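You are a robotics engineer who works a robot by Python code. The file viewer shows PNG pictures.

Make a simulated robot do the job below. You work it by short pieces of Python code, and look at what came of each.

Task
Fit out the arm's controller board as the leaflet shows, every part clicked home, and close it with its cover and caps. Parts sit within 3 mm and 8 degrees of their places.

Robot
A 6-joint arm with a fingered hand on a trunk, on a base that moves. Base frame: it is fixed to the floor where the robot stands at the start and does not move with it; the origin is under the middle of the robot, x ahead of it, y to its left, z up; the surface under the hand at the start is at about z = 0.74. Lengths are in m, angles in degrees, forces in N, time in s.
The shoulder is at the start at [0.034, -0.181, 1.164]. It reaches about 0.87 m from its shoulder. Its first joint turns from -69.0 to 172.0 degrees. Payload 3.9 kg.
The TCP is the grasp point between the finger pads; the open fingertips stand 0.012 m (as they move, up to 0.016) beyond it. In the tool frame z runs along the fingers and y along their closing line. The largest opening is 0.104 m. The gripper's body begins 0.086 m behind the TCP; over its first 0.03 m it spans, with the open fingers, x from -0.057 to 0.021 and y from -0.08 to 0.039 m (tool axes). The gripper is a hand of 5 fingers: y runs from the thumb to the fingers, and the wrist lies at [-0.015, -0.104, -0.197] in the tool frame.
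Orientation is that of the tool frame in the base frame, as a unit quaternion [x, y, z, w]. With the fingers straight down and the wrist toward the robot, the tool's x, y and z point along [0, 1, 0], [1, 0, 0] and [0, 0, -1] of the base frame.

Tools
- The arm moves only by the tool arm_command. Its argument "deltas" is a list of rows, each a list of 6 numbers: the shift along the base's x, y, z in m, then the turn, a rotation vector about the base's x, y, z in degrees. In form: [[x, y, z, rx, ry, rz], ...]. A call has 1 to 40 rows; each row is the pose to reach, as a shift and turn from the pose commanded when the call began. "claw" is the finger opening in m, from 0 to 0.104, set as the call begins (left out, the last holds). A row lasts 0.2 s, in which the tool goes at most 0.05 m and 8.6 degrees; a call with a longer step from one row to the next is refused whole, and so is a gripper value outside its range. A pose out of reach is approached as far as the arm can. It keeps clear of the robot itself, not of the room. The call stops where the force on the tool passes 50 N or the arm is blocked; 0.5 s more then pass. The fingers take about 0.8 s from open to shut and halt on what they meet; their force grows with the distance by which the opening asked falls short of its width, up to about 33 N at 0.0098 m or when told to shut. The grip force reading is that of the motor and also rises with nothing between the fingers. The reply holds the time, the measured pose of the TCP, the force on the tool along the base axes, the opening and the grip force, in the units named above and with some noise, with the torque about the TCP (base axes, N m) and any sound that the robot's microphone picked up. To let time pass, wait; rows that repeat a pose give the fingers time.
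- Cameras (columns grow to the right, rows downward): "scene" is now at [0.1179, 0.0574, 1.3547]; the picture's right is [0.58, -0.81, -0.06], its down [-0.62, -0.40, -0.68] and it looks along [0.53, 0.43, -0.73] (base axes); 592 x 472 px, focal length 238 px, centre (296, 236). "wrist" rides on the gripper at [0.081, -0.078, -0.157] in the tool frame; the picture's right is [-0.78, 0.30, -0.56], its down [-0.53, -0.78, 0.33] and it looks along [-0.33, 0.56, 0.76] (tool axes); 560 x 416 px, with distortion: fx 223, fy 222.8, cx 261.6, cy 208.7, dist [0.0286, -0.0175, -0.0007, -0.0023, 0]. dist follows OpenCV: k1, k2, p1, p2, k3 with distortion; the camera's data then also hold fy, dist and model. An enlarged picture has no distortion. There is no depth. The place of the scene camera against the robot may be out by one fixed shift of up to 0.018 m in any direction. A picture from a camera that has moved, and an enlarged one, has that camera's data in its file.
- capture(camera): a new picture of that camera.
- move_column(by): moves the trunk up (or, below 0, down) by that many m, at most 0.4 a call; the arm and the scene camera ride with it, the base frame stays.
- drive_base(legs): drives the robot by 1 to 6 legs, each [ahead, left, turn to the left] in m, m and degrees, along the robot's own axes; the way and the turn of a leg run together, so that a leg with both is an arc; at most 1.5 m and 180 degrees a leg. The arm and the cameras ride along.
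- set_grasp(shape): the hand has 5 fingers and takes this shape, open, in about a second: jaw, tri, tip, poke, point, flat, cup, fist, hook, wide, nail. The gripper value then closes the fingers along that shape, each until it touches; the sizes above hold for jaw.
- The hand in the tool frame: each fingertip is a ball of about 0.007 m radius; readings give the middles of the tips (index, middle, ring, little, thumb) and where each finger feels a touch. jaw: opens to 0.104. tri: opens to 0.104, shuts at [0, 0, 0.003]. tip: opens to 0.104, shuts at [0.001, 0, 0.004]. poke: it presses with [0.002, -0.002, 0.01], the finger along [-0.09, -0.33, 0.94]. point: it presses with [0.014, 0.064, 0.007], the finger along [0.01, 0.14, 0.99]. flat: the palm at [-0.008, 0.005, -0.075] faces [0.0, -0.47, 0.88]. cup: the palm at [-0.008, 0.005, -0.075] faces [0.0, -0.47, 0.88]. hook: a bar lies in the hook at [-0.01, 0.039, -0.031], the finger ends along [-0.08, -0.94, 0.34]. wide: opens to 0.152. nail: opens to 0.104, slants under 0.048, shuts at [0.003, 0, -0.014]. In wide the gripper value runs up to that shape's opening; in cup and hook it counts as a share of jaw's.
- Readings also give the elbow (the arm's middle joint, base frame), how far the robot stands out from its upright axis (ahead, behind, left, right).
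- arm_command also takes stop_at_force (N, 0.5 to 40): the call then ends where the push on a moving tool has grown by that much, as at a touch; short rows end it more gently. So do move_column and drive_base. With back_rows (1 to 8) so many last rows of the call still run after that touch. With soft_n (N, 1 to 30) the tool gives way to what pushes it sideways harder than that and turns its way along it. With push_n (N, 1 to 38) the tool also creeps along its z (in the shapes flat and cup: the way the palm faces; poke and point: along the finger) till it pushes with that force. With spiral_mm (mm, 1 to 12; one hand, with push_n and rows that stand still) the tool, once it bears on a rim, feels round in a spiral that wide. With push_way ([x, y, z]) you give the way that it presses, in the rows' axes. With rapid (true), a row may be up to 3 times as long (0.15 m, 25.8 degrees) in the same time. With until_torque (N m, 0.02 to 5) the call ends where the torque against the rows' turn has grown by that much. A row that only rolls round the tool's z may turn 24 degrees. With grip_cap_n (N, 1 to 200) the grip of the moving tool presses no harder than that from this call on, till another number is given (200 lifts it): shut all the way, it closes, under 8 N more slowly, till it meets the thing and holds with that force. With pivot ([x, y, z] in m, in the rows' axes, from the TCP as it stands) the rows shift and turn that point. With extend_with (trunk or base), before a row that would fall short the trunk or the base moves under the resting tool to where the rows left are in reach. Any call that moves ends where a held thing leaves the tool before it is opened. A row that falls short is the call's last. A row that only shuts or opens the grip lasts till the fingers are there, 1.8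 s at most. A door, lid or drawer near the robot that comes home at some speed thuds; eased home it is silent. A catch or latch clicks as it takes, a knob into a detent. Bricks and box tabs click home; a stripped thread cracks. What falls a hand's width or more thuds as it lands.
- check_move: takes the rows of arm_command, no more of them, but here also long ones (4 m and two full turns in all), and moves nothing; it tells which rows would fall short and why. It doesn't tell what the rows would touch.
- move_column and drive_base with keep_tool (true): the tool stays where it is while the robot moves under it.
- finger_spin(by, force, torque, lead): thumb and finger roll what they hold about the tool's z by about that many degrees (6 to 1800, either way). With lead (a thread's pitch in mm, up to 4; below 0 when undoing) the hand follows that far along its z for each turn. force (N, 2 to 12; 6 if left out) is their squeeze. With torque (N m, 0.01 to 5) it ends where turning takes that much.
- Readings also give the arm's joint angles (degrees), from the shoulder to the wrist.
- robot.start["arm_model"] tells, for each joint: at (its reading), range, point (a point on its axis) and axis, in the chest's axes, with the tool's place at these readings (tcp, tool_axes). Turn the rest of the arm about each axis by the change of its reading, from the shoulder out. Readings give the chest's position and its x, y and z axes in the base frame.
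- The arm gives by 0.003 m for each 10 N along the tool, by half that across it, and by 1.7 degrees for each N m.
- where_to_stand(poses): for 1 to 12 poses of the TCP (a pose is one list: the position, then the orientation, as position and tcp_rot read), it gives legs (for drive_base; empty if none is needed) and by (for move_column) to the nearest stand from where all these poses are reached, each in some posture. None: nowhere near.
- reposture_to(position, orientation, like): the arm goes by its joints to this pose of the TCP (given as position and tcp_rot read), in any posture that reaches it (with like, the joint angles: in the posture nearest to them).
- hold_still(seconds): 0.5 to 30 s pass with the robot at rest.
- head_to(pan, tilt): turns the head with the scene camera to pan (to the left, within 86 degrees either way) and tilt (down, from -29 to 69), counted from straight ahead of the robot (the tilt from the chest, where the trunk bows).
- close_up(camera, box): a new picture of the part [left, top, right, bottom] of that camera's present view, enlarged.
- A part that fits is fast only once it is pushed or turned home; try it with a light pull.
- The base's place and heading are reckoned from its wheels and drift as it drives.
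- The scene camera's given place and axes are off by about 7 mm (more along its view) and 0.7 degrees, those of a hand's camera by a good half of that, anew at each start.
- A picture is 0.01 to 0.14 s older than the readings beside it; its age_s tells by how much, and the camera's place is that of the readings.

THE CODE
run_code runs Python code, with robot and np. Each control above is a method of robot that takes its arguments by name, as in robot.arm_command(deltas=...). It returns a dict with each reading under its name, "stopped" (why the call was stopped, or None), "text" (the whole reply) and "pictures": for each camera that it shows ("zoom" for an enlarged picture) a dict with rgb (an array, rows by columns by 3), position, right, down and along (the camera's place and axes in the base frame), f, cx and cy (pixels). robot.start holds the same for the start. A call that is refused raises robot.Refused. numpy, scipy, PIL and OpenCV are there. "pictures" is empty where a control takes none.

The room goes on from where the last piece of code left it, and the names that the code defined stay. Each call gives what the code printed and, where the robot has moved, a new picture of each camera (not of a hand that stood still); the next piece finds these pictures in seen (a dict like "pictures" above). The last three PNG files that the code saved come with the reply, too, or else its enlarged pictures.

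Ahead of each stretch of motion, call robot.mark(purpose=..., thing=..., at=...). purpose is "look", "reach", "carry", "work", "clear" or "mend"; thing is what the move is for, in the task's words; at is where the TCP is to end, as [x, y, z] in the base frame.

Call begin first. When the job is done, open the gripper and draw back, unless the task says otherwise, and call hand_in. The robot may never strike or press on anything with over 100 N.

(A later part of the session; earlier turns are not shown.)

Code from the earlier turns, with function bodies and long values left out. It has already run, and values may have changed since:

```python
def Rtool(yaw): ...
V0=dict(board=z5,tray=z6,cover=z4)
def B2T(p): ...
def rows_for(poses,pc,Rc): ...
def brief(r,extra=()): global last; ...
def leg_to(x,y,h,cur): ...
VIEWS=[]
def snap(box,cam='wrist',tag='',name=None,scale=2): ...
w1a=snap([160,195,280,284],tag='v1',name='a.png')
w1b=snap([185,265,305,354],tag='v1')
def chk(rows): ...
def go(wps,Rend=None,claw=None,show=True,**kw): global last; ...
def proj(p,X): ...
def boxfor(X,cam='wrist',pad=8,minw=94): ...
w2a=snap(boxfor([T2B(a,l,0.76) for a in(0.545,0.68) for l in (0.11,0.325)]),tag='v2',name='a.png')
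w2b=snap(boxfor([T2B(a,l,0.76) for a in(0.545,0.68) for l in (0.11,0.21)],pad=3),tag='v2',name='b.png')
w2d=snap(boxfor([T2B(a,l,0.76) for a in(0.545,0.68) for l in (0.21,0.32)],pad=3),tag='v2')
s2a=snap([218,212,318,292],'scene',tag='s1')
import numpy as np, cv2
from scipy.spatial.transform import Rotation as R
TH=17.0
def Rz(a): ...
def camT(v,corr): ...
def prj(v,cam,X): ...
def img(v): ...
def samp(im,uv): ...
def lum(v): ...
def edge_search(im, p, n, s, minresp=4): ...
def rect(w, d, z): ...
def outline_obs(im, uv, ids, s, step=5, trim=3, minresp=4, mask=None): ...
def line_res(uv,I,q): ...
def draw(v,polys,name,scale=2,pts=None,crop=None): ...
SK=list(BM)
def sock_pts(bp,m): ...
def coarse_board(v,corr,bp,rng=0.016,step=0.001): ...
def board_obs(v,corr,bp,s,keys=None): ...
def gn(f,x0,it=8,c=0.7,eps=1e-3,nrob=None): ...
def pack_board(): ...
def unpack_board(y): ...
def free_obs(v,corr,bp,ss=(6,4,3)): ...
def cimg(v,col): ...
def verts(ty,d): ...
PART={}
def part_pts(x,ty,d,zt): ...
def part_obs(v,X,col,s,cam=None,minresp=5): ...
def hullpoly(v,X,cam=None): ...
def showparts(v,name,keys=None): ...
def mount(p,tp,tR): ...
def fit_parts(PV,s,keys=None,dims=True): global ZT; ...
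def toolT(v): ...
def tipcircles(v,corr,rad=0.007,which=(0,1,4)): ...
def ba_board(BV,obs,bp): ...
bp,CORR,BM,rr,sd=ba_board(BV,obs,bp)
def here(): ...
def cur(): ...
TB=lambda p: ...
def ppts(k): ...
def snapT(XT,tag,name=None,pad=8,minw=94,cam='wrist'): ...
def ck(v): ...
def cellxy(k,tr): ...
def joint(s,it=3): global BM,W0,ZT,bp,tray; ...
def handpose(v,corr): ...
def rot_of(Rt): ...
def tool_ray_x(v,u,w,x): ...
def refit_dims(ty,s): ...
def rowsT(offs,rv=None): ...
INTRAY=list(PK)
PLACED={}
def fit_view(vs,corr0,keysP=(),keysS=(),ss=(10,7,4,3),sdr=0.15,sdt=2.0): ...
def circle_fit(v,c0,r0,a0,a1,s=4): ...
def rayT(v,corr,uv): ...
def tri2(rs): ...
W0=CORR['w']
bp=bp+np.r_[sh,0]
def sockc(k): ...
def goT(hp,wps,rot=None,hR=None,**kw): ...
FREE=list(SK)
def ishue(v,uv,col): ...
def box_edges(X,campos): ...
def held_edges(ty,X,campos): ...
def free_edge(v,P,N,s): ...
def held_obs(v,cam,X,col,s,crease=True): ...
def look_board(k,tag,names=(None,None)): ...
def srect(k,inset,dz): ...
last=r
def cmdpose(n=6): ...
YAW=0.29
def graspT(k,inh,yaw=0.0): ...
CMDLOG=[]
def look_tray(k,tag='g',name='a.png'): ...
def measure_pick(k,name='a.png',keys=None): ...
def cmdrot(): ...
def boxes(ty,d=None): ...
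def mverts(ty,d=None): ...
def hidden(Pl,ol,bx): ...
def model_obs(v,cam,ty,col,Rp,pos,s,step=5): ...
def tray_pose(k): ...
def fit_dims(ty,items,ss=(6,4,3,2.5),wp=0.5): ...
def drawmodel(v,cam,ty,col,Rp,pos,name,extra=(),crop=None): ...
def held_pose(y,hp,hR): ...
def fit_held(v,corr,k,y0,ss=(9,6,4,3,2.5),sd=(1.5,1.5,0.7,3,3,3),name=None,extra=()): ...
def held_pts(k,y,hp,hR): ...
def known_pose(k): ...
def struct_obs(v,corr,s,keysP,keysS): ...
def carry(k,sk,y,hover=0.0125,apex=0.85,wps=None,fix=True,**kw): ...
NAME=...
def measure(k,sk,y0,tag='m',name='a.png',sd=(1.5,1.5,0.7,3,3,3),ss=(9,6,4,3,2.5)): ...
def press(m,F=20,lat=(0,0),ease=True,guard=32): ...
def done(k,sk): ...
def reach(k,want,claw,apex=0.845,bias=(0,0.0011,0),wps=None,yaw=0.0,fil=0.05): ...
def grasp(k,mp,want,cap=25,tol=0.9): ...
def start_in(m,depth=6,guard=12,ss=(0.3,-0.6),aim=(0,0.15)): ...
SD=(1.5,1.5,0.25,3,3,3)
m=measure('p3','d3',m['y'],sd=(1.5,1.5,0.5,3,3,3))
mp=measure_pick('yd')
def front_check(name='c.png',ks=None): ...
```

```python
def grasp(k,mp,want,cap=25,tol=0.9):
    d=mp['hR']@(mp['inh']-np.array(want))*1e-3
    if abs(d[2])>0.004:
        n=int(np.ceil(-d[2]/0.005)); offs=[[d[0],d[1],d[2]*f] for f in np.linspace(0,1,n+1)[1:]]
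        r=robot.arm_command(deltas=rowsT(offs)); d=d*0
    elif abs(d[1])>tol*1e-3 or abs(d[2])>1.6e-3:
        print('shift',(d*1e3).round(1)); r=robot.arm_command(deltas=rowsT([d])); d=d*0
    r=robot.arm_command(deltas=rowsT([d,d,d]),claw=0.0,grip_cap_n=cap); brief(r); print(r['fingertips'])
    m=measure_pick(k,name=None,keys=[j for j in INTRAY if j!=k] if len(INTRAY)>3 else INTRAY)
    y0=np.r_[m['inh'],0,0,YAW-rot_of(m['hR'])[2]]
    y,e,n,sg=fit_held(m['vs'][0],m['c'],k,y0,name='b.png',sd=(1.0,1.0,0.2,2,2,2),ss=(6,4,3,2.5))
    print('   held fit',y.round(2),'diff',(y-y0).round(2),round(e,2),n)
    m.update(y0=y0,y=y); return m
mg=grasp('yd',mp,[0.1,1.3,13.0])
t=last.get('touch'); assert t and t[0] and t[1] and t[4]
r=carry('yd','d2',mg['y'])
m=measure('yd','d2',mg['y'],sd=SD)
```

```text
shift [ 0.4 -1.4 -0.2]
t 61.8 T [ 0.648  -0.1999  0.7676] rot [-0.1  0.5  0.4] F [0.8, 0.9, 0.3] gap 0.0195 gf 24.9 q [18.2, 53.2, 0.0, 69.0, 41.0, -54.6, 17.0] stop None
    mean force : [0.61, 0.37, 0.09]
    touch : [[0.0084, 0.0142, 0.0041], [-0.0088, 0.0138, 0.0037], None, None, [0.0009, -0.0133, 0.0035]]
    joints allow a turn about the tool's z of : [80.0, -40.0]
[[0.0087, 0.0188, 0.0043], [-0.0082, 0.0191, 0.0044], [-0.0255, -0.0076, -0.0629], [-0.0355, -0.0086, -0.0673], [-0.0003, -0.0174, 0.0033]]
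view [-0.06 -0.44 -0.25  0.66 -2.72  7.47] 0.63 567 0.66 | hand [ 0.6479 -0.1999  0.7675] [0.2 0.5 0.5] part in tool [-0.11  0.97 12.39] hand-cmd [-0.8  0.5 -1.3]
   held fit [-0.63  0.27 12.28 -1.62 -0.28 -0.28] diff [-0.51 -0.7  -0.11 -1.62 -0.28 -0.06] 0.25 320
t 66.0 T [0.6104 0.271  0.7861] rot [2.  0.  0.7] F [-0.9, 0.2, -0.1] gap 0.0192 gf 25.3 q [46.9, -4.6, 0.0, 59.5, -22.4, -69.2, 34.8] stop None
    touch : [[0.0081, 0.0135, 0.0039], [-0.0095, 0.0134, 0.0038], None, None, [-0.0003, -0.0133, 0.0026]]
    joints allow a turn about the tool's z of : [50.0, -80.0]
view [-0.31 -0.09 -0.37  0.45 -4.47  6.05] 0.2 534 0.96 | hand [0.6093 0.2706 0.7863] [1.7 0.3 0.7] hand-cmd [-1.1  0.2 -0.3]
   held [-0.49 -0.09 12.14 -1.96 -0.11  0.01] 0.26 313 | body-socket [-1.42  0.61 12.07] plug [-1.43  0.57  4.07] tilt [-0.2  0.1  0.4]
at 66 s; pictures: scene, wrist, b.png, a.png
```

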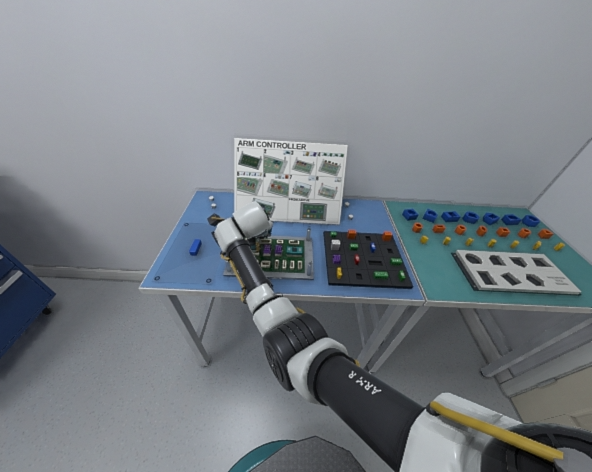

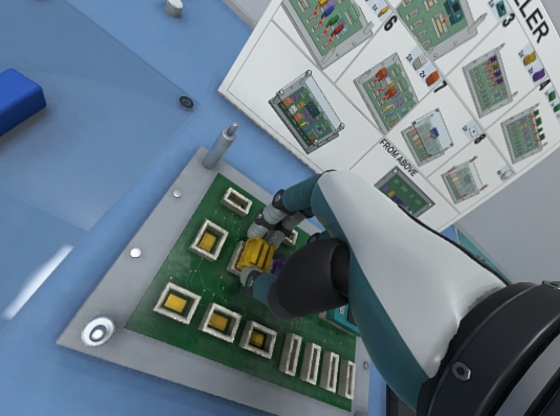

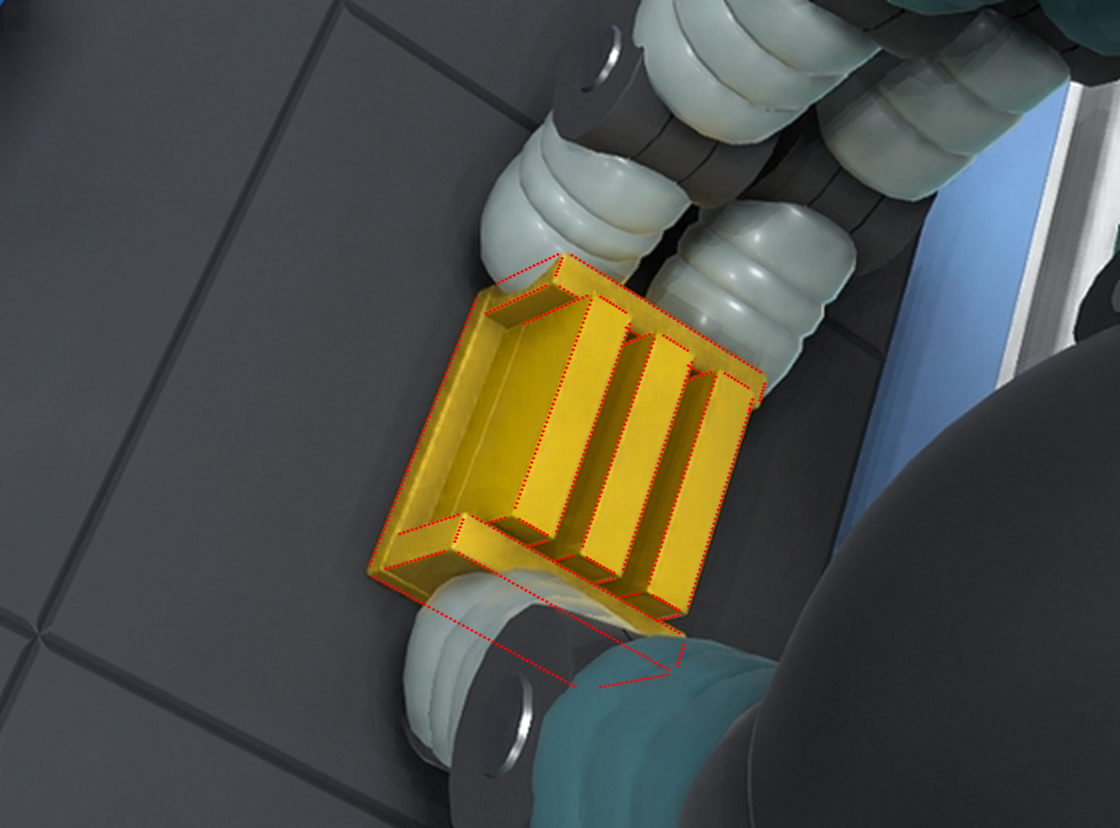

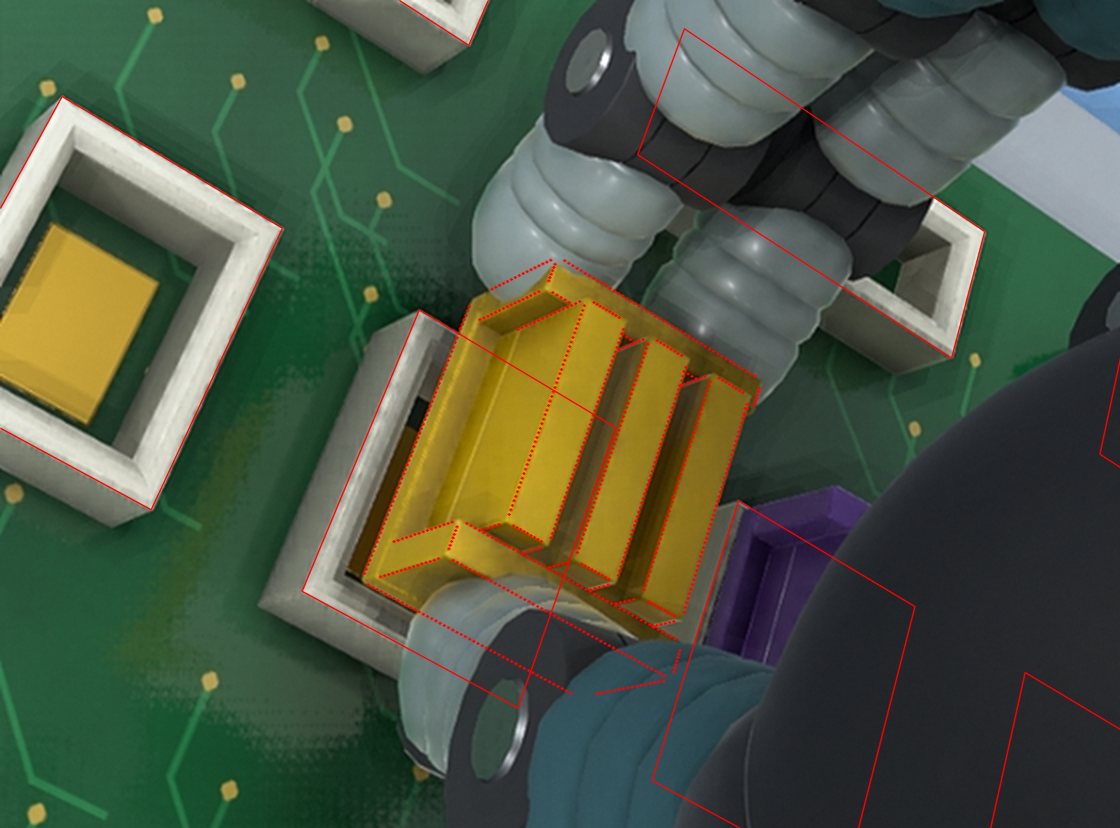

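```python
POSTV=[]
def keep(boxes,c,tag='k'):
    for b in boxes:
        v=snap(b,tag=tag); v['corr']=c.copy(); POSTV.append(v)
keep([[175,95,269,165],[55,290,149,360],[130,0,230,74]],m['c'])
def insert(m,F=21,depth=6,name='a.png'):
    k,sk=m['k'],m['sk']
    r=start_in(m,depth=depth); m2=measure(k,sk,m['y'],sd=SD,name='c.png')
    ok=m2['plug'][2]<-1.2 and np.abs(m2['plug'][:2]).max()<1.0 and np.abs(m2['tilt'][:2]).max()<4
    if not ok: print('NOT ENTERED'); return m2,False
    Ft=B2T(r['force']); lat=np.clip(Ft[:2]*0.0003,-0.0008,0.0008)
    r=press(m2,F=F,lat=lat); m3=measure(k,sk,m2['y'],sd=(1.5,1.5,0.5,3,3,3),name=name)
    ok='snap' in str(r.get('heard')) or 'click' in str(r.get('heard'))
    print('HOME' if ok else 'NO SNAP'); return m3,ok
m,ok=insert(m)
```

```text
t 67.4 T [0.6111 0.2714 0.7813] rot [ 1.9 -0.   0.6] F [0.2, -0.6, 5.2] gap 0.0194 gf 24.7 q [47.0, -4.5, 0.0, 58.0, -22.5, -67.8, 35.4] stop None
    touch : [[0.0089, 0.0147, 0.0038], [-0.0088, 0.0142, 0.0038], None, None, [0.0001, -0.0135, 0.0031]]
    joints allow a turn about the tool's z of : [40.0, -80.0]
F table [ 0.  -0.6  5.2]
view [-0.3  -0.1  -0.33  0.06 -4.64  7.33] 0.19 503 0.98 | hand [0.6107 0.2705 0.7808] [1.8 0.1 0.7] hand-cmd [-0.4  0.1  4.3]
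   held [-0.76 -0.16 11.91 -2.87 -0.1  -0.04] 0.31 314 | body-socket [-0.03  0.18  6.78] plug [-0.02  0.02 -1.22] tilt [-1.1 -0.1  0.4]
t 69.7 T [0.6114 0.271  0.7755] rot [1.8 0.1 0.6] F [0.6, 0.4, 5.3] gap 0.0195 gf 24.6 q [46.8, -4.3, 0.0, 57.2, -22.5, -66.9, 35.8] stop None
    touch : [[0.0085, 0.0133, 0.004], [-0.0093, 0.0129, 0.0032], None, None, [0.0006, -0.0141, 0.0028]]
    joints allow a turn about the tool's z of : [40.0, -80.0]
    heard : snap
F table [0.7 0.2 5.3]
view [-0.29 -0.09 -0.29  1.24 -4.68  6.73] 0.18 483 0.99 | hand [0.6114 0.2702 0.7744] [1.8 0.1 0.6] hand-cmd [ 0.8 -0.2  2.1]
   held [-0.44 -1.08 11.2  -1.96  0.31 -0.05] 0.3 312 | body-socket [-0.26  0.17  1.18] plug [-0.32  0.15 -6.82] tilt [-0.1  0.4  0.3]
HOME
at 70 s; pictures: scene, wrist, c.png, a.png
```

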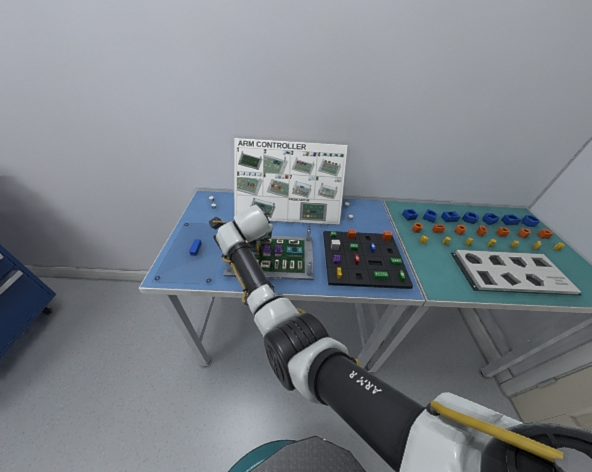

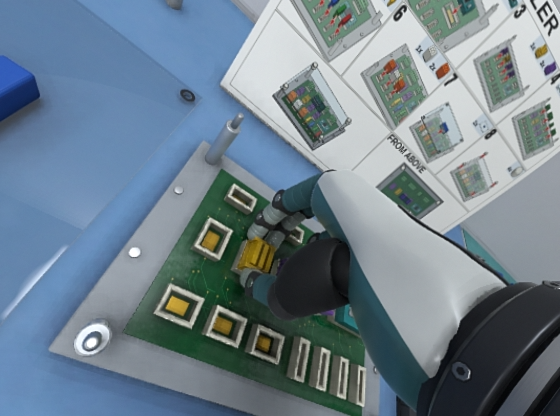

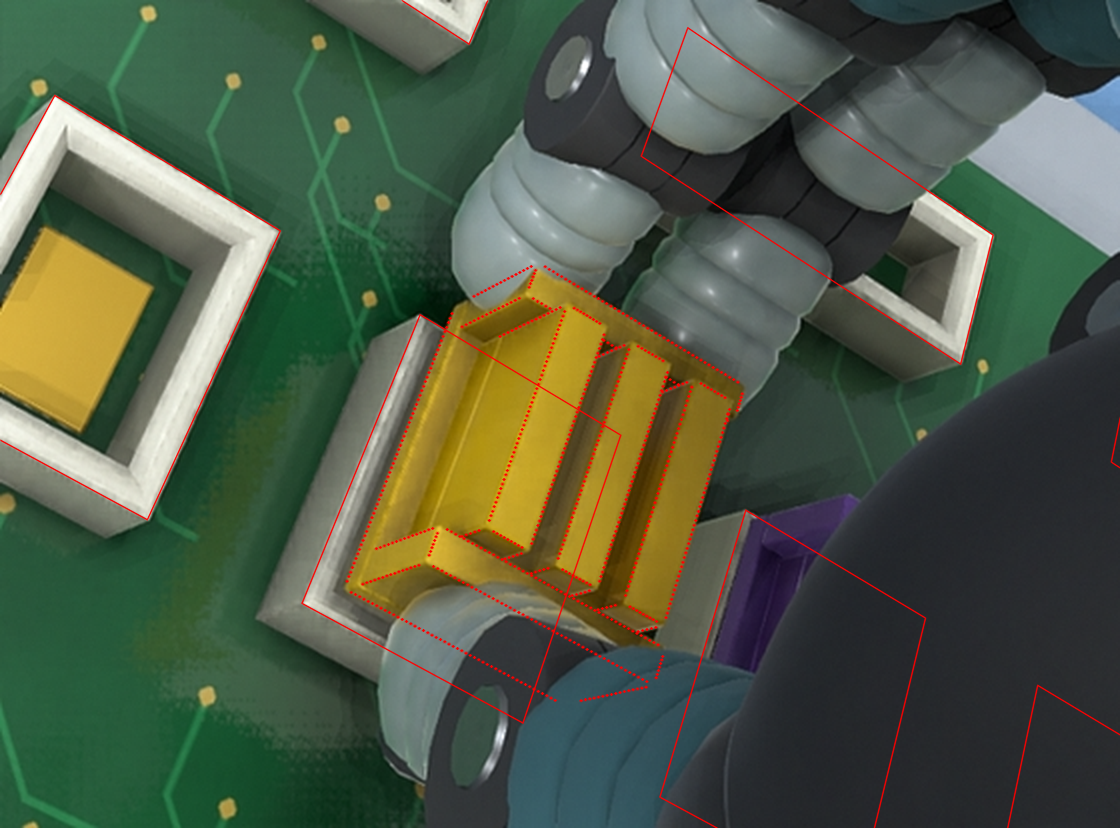

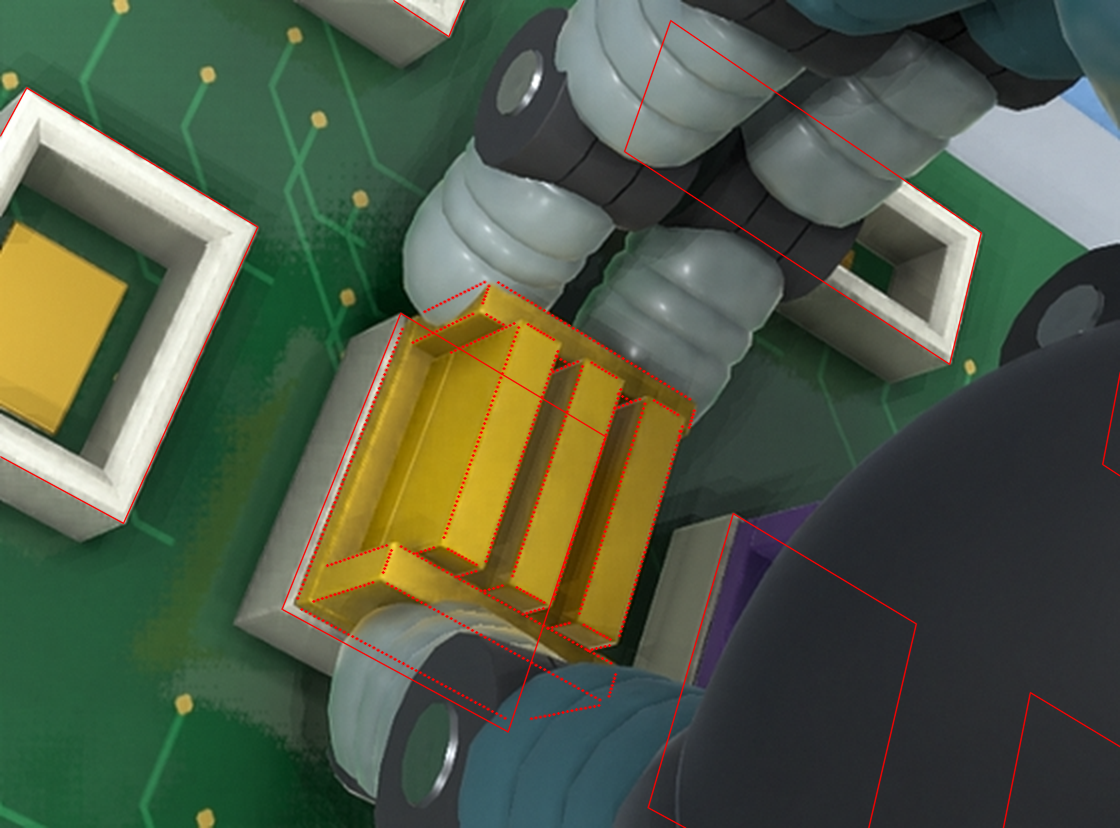

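```python
done('yd','d2')
def fetch(k,sk,want,claw,cap=25,need=(0,1,4),pre=0.014,capex=0.85,**kw):
    r=reach(k,want,claw,bias=(0.0004,0.0005,pre),**kw)
    mp=measure_pick(k,name='c.png')
    mg=grasp(k,mp,want,cap=cap)
    t=last.get('touch'); assert t and all(t[i] for i in need), t
    r=carry(k,sk,mg['y'],apex=capex)
    return measure(k,sk,mg['y'],sd=SD)
m=fetch('p1','d1',[0.1,0.8,13.2],0.036)
```

```text
t 72.6 T [ 0.5864 -0.0012  0.7816] rot [ 0.2  0.1 -0. ] F [-0.3, 0.7, 0.3] gap 0.0362 gf 0.0 q [18.5, 31.4, 0.0, 95.0, 12.1, -76.2, 32.8] stop None
    joints allow a turn about the tool's z of : [120.0, -110.0]
[[0.0089, 0.0245, 0.0042], [-0.0082, 0.0251, 0.0039], [-0.0251, -0.0074, -0.0565], [-0.0363, -0.0095, -0.0626], [0.0, -0.026, 0.0026]]
view [ 0.02 -0.14 -0.2   1.63 -2.8   5.48] 0.28 586 0.84 | hand [ 0.5864 -0.0028  0.7827] [ 0.2 -0.   0.2] part in tool [ 0.46  1.34 27.54] hand-cmd [-1.5 -0.7  0.7]
t 75.2 T [ 0.589  -0.0004  0.7684] rot [-0.1 -0.1 -0. ] F [2.4, 0.8, 0.2] gap 0.0197 gf 24.9 q [18.2, 30.4, 0.0, 93.0, 11.0, -73.8, 32.4] stop None
    mean force : [1.5, 0.44, 0.4]
    touch : [[0.0096, 0.0133, 0.0039], [-0.0103, 0.0133, 0.0035], None, None, [0.0004, -0.0147, 0.0018]]
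    joints allow a turn about the tool's z of : [110.0, -110.0]
[[0.0107, 0.017, 0.004], [-0.0095, 0.0165, 0.0043], [-0.0247, -0.0056, -0.0628], [-0.0358, -0.0073, -0.068], [-0.0001, -0.0189, 0.0029]]
view [-0.12 -0.11 -0.26  2.15 -4.78  5.43] 0.33 369 0.78 | hand [ 0.5882 -0.0025  0.768 ] [ 0.1 -0.   0.1] part in tool [ 0.21 -0.46 12.88] hand-cmd [-0.1 -0.7 -0. ]
   held fit [-0.37 -0.9  12.75 -0.32 -1.04  0.5 ] diff [-0.57 -0.44 -0.13 -0.32 -1.04  0.34] 0.27 312
t 78.5 T [0.6101 0.3088 0.7859] rot [ 0.   1.1 -0.2] F [-0.1, 1.4, -0.3] gap 0.0193 gf 25.0 q [53.1, -7.9, 0.0, 47.5, -27.5, -66.7, 39.8] stop None
    touch : [[0.0093, 0.0119, 0.0042], [-0.0104, 0.0128, 0.0038], None, None, [0.0, -0.0138, 0.0031]]
    joints allow a turn about the tool's z of : [30.0, -70.0]
view [-0.28 -0.13 -0.39  0.82 -3.48  6.92] 0.25 179 0.89 | hand [0.6104 0.308  0.786 ] [-0.1  1.1  0.1] hand-cmd [-1.3 -0.5 -1.2]
   held [-0.27 -1.4  12.55  0.06 -0.74  1.05] 0.37 289 | body-socket [-1.64 -0.18 11.43] plug [-1.69 -0.18  3.43] tilt [0.  0.4 0.9]
at 78 s; pictures: scene, wrist, c.png, b.png, a.png
```

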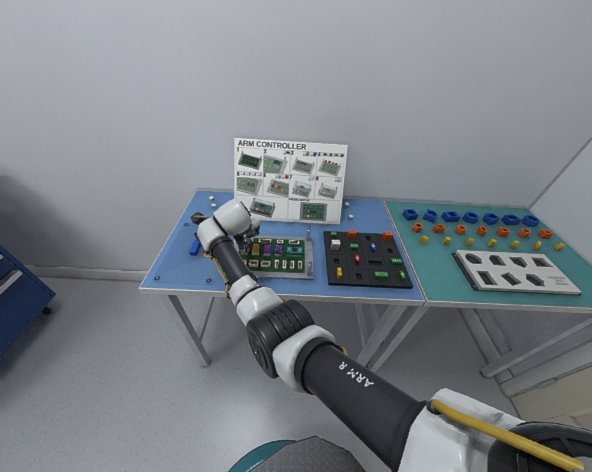

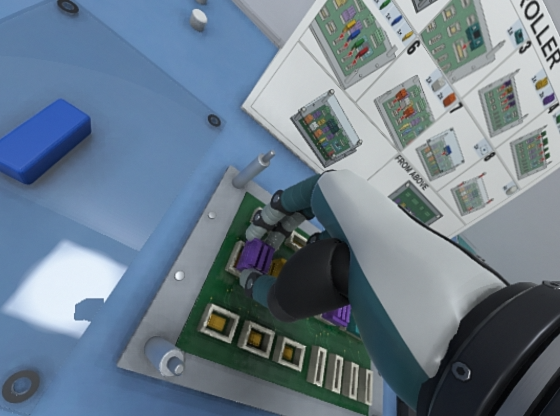

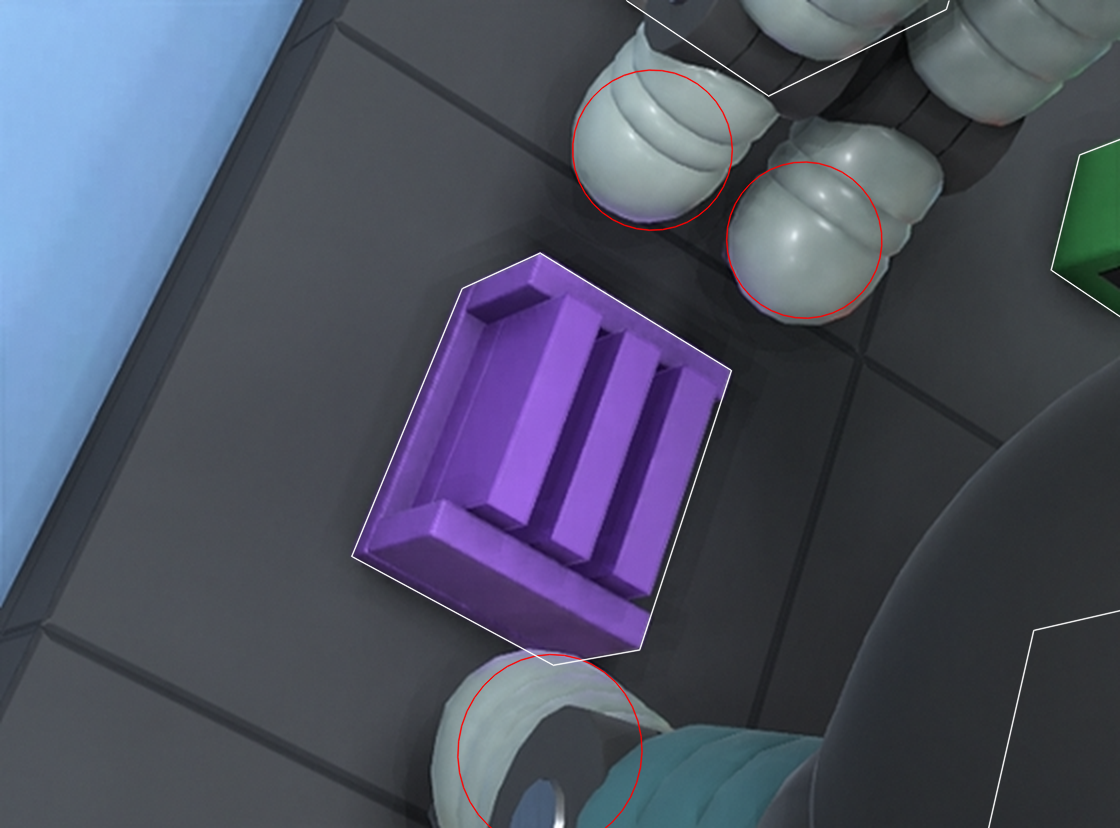

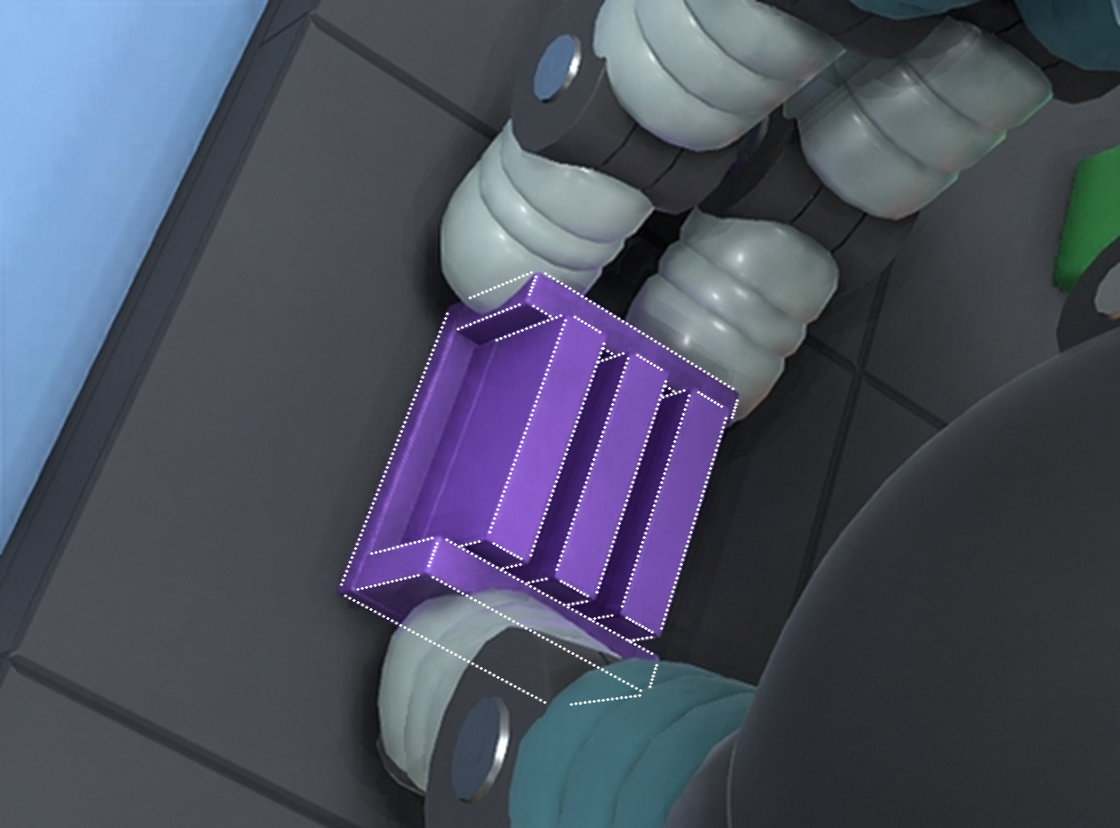

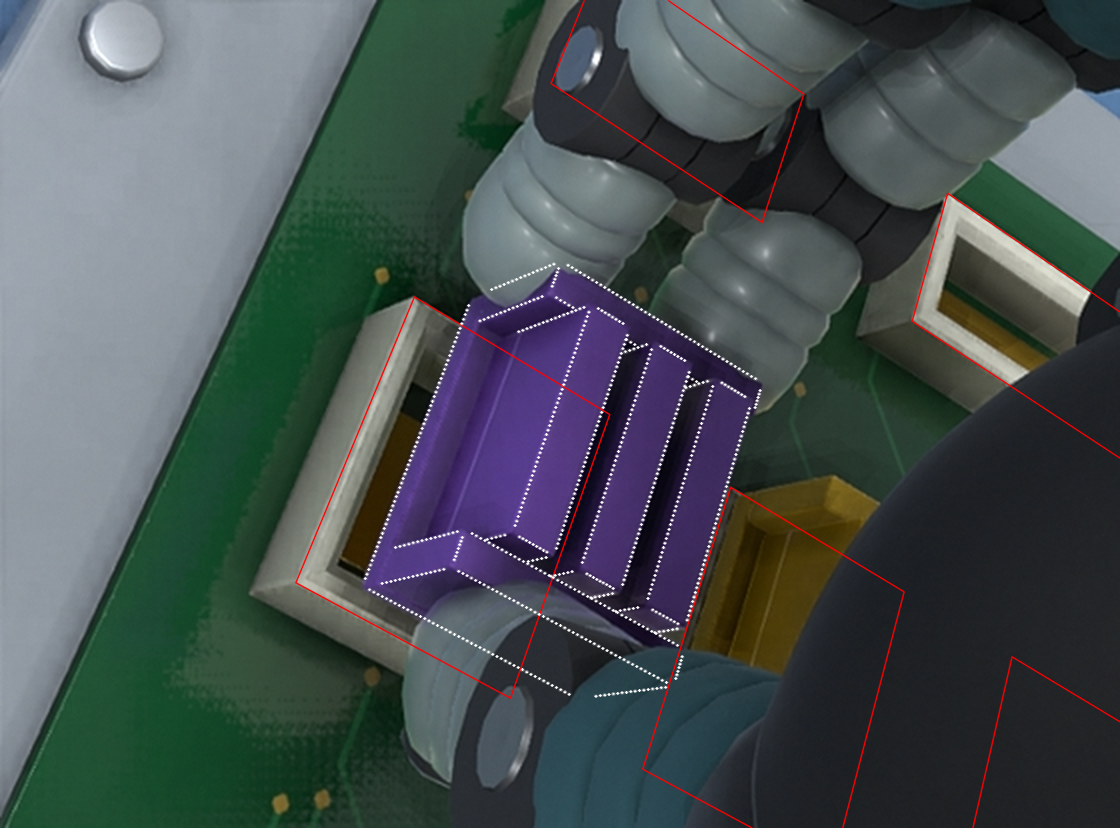

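```python
from matplotlib.path import Path as MPath
```

```text
Traceback (most recent call last):
  File "code63", line 2, in <module>
    from matplotlib.path import Path as MPath
ModuleNotFoundError: No module named 'matplotlib'
at 78 s; pictures: none, as the robot has not moved
```

```python
HANDPOLY=np.array([[232,300],[236,238],[252,205],[285,178],[335,166],[400,190],[560,270],[560,416],[400,416],[350,320],[280,335]],np.float32)
def visible(X,p):
    uv=proj(p,np.asarray(X)@Rz(TH).T); dep=(np.asarray(X)@Rz(TH).T-p['position'])@p['along']
    return np.mean([(d>0.03) and 3<u<557 and 3<w<413 and cv2.pointPolygonTest(HANDPOLY,(float(u),float(w)),False)<0 for (u,w),d in zip(uv,dep)])
PCB=np.array([0.0,0.0,228,152,-9.0])
def pcb_pts(P=None):
    P=PCB if P is None else P
    return (rect(P[2],P[3],P[4])+[P[0],P[1],0])@Rz(bp[3]).T*1e-3+bp[:3]
def pcb_obs(v,cam,s):
    X=pcb_pts(); H,W=v['rgb'].shape[:2]; P=[];N=[];I=[]
    for i in range(4):
        a,b=X[i],X[(i+1)%4]; n3=np.cross(b-a,[0,0,1.]); n3=n3/np.linalg.norm(n3)*np.sign(n3@(a-X.mean(0)))
        if n3@(cam[0]-a)>0.0: continue      # the edge face would show: skip near edges
        T=a+np.linspace(0.02,0.98,60)[:,None]*(b-a); T=T[(T-cam[0])@cam[1][:,2]>0.04]
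        if len(T)<2: continue
        uv=prj(v,cam,T); t=uv[-1]-uv[0]; t/=np.linalg.norm(t); n=np.array([t[1],-t[0]]); n*=np.sign(n@(prj(v,cam,T[0]+n3*1e-3)-uv[0]))
        ok=(uv[:,0]>s+4)&(uv[:,0]<W-s-5)&(uv[:,1]>s+4)&(uv[:,1]<H-s-5)
        if ok.sum()<3: continue
        q,good,_=edge_search(-img(v)[...,0],uv[ok],np.tile(n,(ok.sum(),1)),s,6)
        c=np.stack([samp(img(v)[...,k],q+3*n) for k in range(3)],1); good&=(c.max(1)-c.min(1)<30)&(c.min(1)>70)&ishue2(v,q-3*n)
        if good.sum()>=3: P.append((T[ok][0],T[ok][-1],q[good],i))
    return P
def ishue2(v,uv):
    c=np.stack([samp(img(v)[...,k],uv) for k in range(3)],-1); return c[:,1]-c[:,0]>14
vs=[(v,CORR[v['tag']]) for v in (w1a,w1b,w2a,w2b,w2d,s2a)]+[(v,CORR['s0']) for v in V0['board6']]+[(v,v['corr']) for v in POSTV]
for s in (10,6,3):
    o=[(v,camT(v,c),q,i) for v,c in vs for _,_,q,i in pcb_obs(v,camT(v,c),s)]; P0=PCB.copy()
    PCB,r,sd=gn(lambda P:np.concatenate([line_res(prj(v,cam,pcb_pts(P)),np.tile([i,(i+1)%4],(len(q),1)),q) for v,cam,q,i in o]+[(P-P0)*[.1,.1,.1,.1,2]]),PCB,nrob=5)
    print(PCB.round(2),np.median(np.abs(r)).round(2),len(r),sd.round(2),sorted(set(i for *_,i in o)))
```

```text
[  0.99  -0.02 225.99 152.49  -9.72] 0.15 845 [4.47 0.05 0.13 8.94 0.19] [0, 1, 3]
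[  1.08   0.01 226.11 152.54  -9.88] 0.14 868 [4.47 0.05 0.13 8.94 0.18] [0, 1, 3]
[  0.89  -0.07 225.87 152.45  -9.56] 0.16 814 [4.47 0.05 0.13 8.94 0.19] [0, 1, 3]
at 78 s; pictures: none, as the robot has not moved
```

```python
_struct_obs=struct_obs
def struct_obs(v,corr,s,keysP,keysS):
    o=_struct_obs(v,corr,s,keysP,keysS)
    if not v.get('pcb'): return o
    Xs,Is,qs=([o[0]],[o[1]],[o[2]]) if o else ([],[],[]); n=len(o[0]) if o else 0
    for a,b,q,i in pcb_obs(v,camT(v,corr),s):
        Xs.append(np.array([a,b])); Is.append(np.tile([n,n+1],(len(q),1))); qs.append(q); n+=2
    if not Xs: return None
    return np.concatenate(Xs),np.concatenate(Is),np.concatenate(qs)
def look_board(k,tag,names=(None,None)):
    p=robot.capture(camera='wrist')['pictures']['wrist']; c=sockc(k)
    vs=[snapT(np.r_[sock_pts(bp,BM[k]),sock_pts(bp,BM[k])+[0,0,0.03]],tag,name=names[0],minw=110)]
    cand=[j for j in SK if j!=k and visible(sock_pts(bp,BM[j]),p)>0.7]
    cand.sort(key=lambda j:np.linalg.norm(sockc(j)-c)+(0.03 if j not in FREE else 0))
    for j in cand[:6]: vs.append(snapT(np.r_[sock_pts(bp,BM[j]),sock_pts(bp,BM[j])+[0,0,0.0 if j in FREE else 0.02]],tag,minw=110))
    X=pcb_pts()[[0]]
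    if visible(X,p)>0.5: vs.append(snapT(X,tag,minw=130))
    for v in vs: v['pcb']=True
    return vs
def measure(k,sk,y0,tag='m',name='a.png',sd=(1.5,1.5,0.7,3,3,3),ss=(9,6,4,3,2.5)):
    vs=look_board(sk,tag)
    c,e,n,inl=fit_view(vs,W0,[j for j in PLACED if j!=k],[j for j in FREE if j!=sk],ss=(12,8,5,3),sdt=2.5)
    hp,hR=handpose(vs[0],c); y,e2,n2,sg=fit_held(vs[0],c,k,y0,name=name,sd=sd,ss=ss)
    Rp=held_pts(k,y,hp,hR)[1]; tilt=np.degrees(R.from_matrix(Rp@Rz(-bp[3])).as_rotvec())
    plug=hp+hR@y[:3]*1e-3+Rp@[0,0,-0.008]
    err=(hp+hR@y[:3]*1e-3-sockc(sk))*1e3; cp_=cmdpose()[0]; CMDLOG.append((hp,cp_))
    print('view',c.round(2),round(e,2),n,round(inl,2),'| hand',hp,rot_of(hR).round(1),'hand-cmd',((hp-cp_)*1e3).round(1)); print('   held',y.round(2),round(e2,2),n2,'| body-socket',err.round(2),'plug',((plug-sockc(sk))*1e3).round(2),'tilt',tilt.round(1))
    del VIEWS[:-12]
    return dict(hp=hp,hR=hR,y=y,err=err,plug=(plug-sockc(sk))*1e3,tilt=tilt,vs=vs,c=c,cp=cp_,k=k,sk=sk)
m=measure('p1','d1',m['y'],sd=SD,name=None)
keep([[205,130,299,200],[120,320,214,390],[160,85,254,155],[20,0,114,70],[0,345,94,415],[0,85,130,182],[150,0,244,70]],m['c'])
m,ok=insert(m)
```

```text
view [-0.35 -0.23 -0.26  1.32 -3.9   6.69] 0.34 1256 0.87 | hand [0.6104 0.3081 0.7863] [ 0.1  1.2 -0. ] hand-cmd [-1.2 -0.4 -0.8]
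   held [-0.18 -1.53 12.36  0.02 -0.61  0.97] 0.35 294 | body-socket [-1.75  0.04 11.96] plug [-1.84  0.06  3.96] tilt [0.1 0.6 0.7]
t 79.9 T [0.6116 0.3086 0.7813] rot [0.2 0.9 0.1] F [1.0, 1.5, 4.6] gap 0.019 gf 25.2 q [53.3, -7.7, 0.0, 45.8, -27.7, -65.2, 40.5] stop None
    touch : [[0.0087, 0.0132, 0.0042], [-0.01, 0.0121, 0.0039], None, None, [0.0008, -0.0134, 0.0026]]
    joints allow a turn about the tool's z of : [30.0, -70.0]
F table [1.4 1.1 4.6]
view [-0.27 -0.22 -0.3   1.27 -3.68  6.15] 0.31 1177 0.86 | hand [0.612  0.3084 0.7811] [0.1 0.9 0.1] hand-cmd [-0.6  0.1  4.1]
   held [-0.34 -1.4  12.18 -0.76 -0.77 -0.69] 0.35 278 | body-socket [0.07 0.22 6.94] plug [ 0.05  0.13 -1.06] tilt [-0.7  0.2 -0.9]
NOT ENTERED
at 80 s; pictures: scene, wrist, c.png
```

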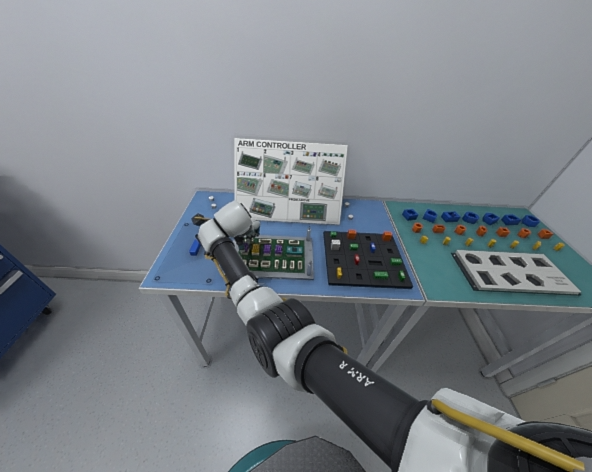

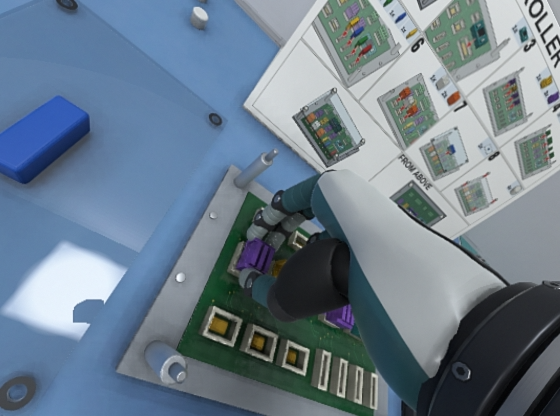

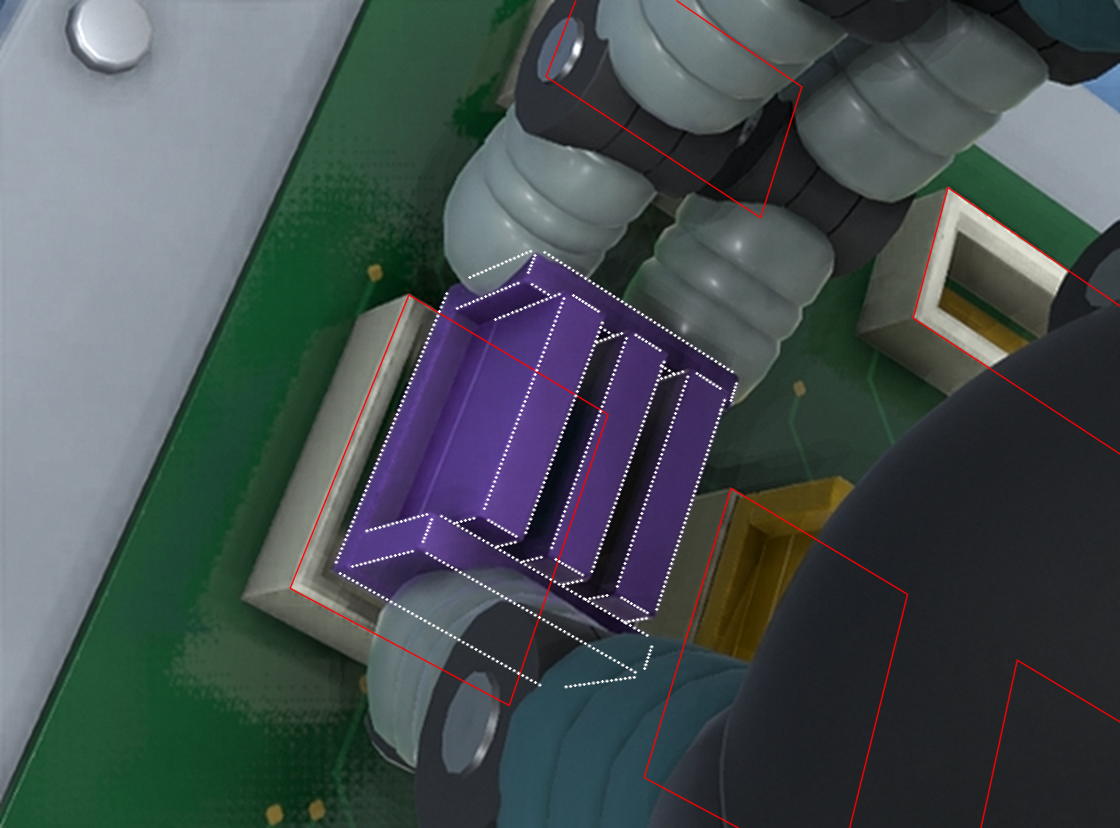

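```python
def finish(m2,F=21,name='a.png'):
    k,sk=m2['k'],m2['sk']; Ft=B2T(last['force']); lat=np.clip(Ft[:2]*0.0003,-0.0008,0.0008)
    r=press(m2,F=F,lat=lat); m3=measure(k,sk,m2['y'],sd=(1.5,1.5,0.5,3,3,3),name=name)
    ok='snap' in str(r.get('heard')) or 'click' in str(r.get('heard'))
    print('HOME' if ok else 'NO SNAP'); return m3,ok
def insert(m,F=21,depth=6,name='a.png'):
    k,sk=m['k'],m['sk']
    r=start_in(m,depth=depth); m2=measure(k,sk,m['y'],sd=SD,name='c.png')
    ok=m2['plug'][2]<-0.6 and np.abs(m2['plug'][:2]).max()<0.8 and np.abs(m2['tilt'][:2]).max()<3
    if not ok: print('NOT ENTERED'); return m2,False
    return finish(m2,F,name)
m,ok=finish(m)
def reachable(points,via=(0.61,0.0,0.85)):
    cp_,_,_=cmdpose(); hR=cmdrot()
    for n,p in points.items():
        W=[np.r_[cp_[:2],0.85],np.r_[p[:2],0.845],np.r_[p[:2],0.81],np.array(p)]
        rows=rows_for([(TB(w),Rz(TH)@Rtool(YAW)) for w in W],TB(cp_),Rz(TH)@hR)
        print(n,chk(rows)[:200])
reachable({k:np.r_[PART[k]['x'][:2]/1e3,0.77] for k in INTRAY})
reachable({k:np.r_[sockc(k)[:2],0.764] for k in FREE})
```

```text
t 82.2 T [0.6134 0.3094 0.7739] rot [ 0.1  1.4 -0.3] F [-1.5, -0.4, 4.5] gap 0.0197 gf 25.0 q [53.8, -7.5, 0.0, 43.7, -27.6, -64.1, 41.2] stop None
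    touch : [[0.0085, 0.0119, 0.003], [-0.0103, 0.0125, 0.0034], None, None, [0.0002, -0.0149, 0.0038]]
    joints allow a turn about the tool's z of : [20.0, -70.0]
    heard : snap
F table [-1.6  0.1  4.5]
view [-0.32 -0.16 -0.12  0.89 -3.43  6.34] 0.27 976 0.85 | hand [0.6127 0.3089 0.775 ] [ 0.2  1.3 -0.1] hand-cmd [0.2 0.1 2.5]
   held [-0.62 -2.36 11.49  0.03 -0.82 -0.01] 0.41 281 | body-socket [-0.24  0.47  1.54] plug [-0.31  0.5  -6.46] tilt [ 0.3  0.5 -0.4]
HOME
t2 every row is in reach
ro1 every row is in reach
ro2 every row is in reach
rw every row is in reach
t3 every row is in reach
fb every row is in reach
fr every row is in reach
t4 would fall short: row 2, 3 (row 2: the arm can't take that pose from this posture; short by 0.059 m and 0.0 degrees; another posture of the arm reaches the last pose; with extend_with the robot looks 
fy every row is in reach
t5 would fall short: row 2, 3, 4 (row 2: the arm can't take that pose from this posture; short by 0.064 m and 0.0 degrees; the last pose is in reach with the trunk moved by 0.05 m; with extend_with the r
fg would fall short: row 2, 3, 4 (row 2: the arm can't take that pose from this posture; short by 0.122 m and 0.0 degrees; the last pose is in reach with the trunk moved by 0.05 m; with extend_with the r
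t3 every row is in reach
t5 every row is in reach
t2 every row is in reach
t4 every row is in reach
d1 every row is in reach
r1 every row is in reach
r2 every row is in reach
r3 every row is in reach
f1 every row is in reach
f2 every row is in reach
f3 every row is in reach
f4 every row is in reach
at 82 s; pictures: scene, wrist, a.png
```

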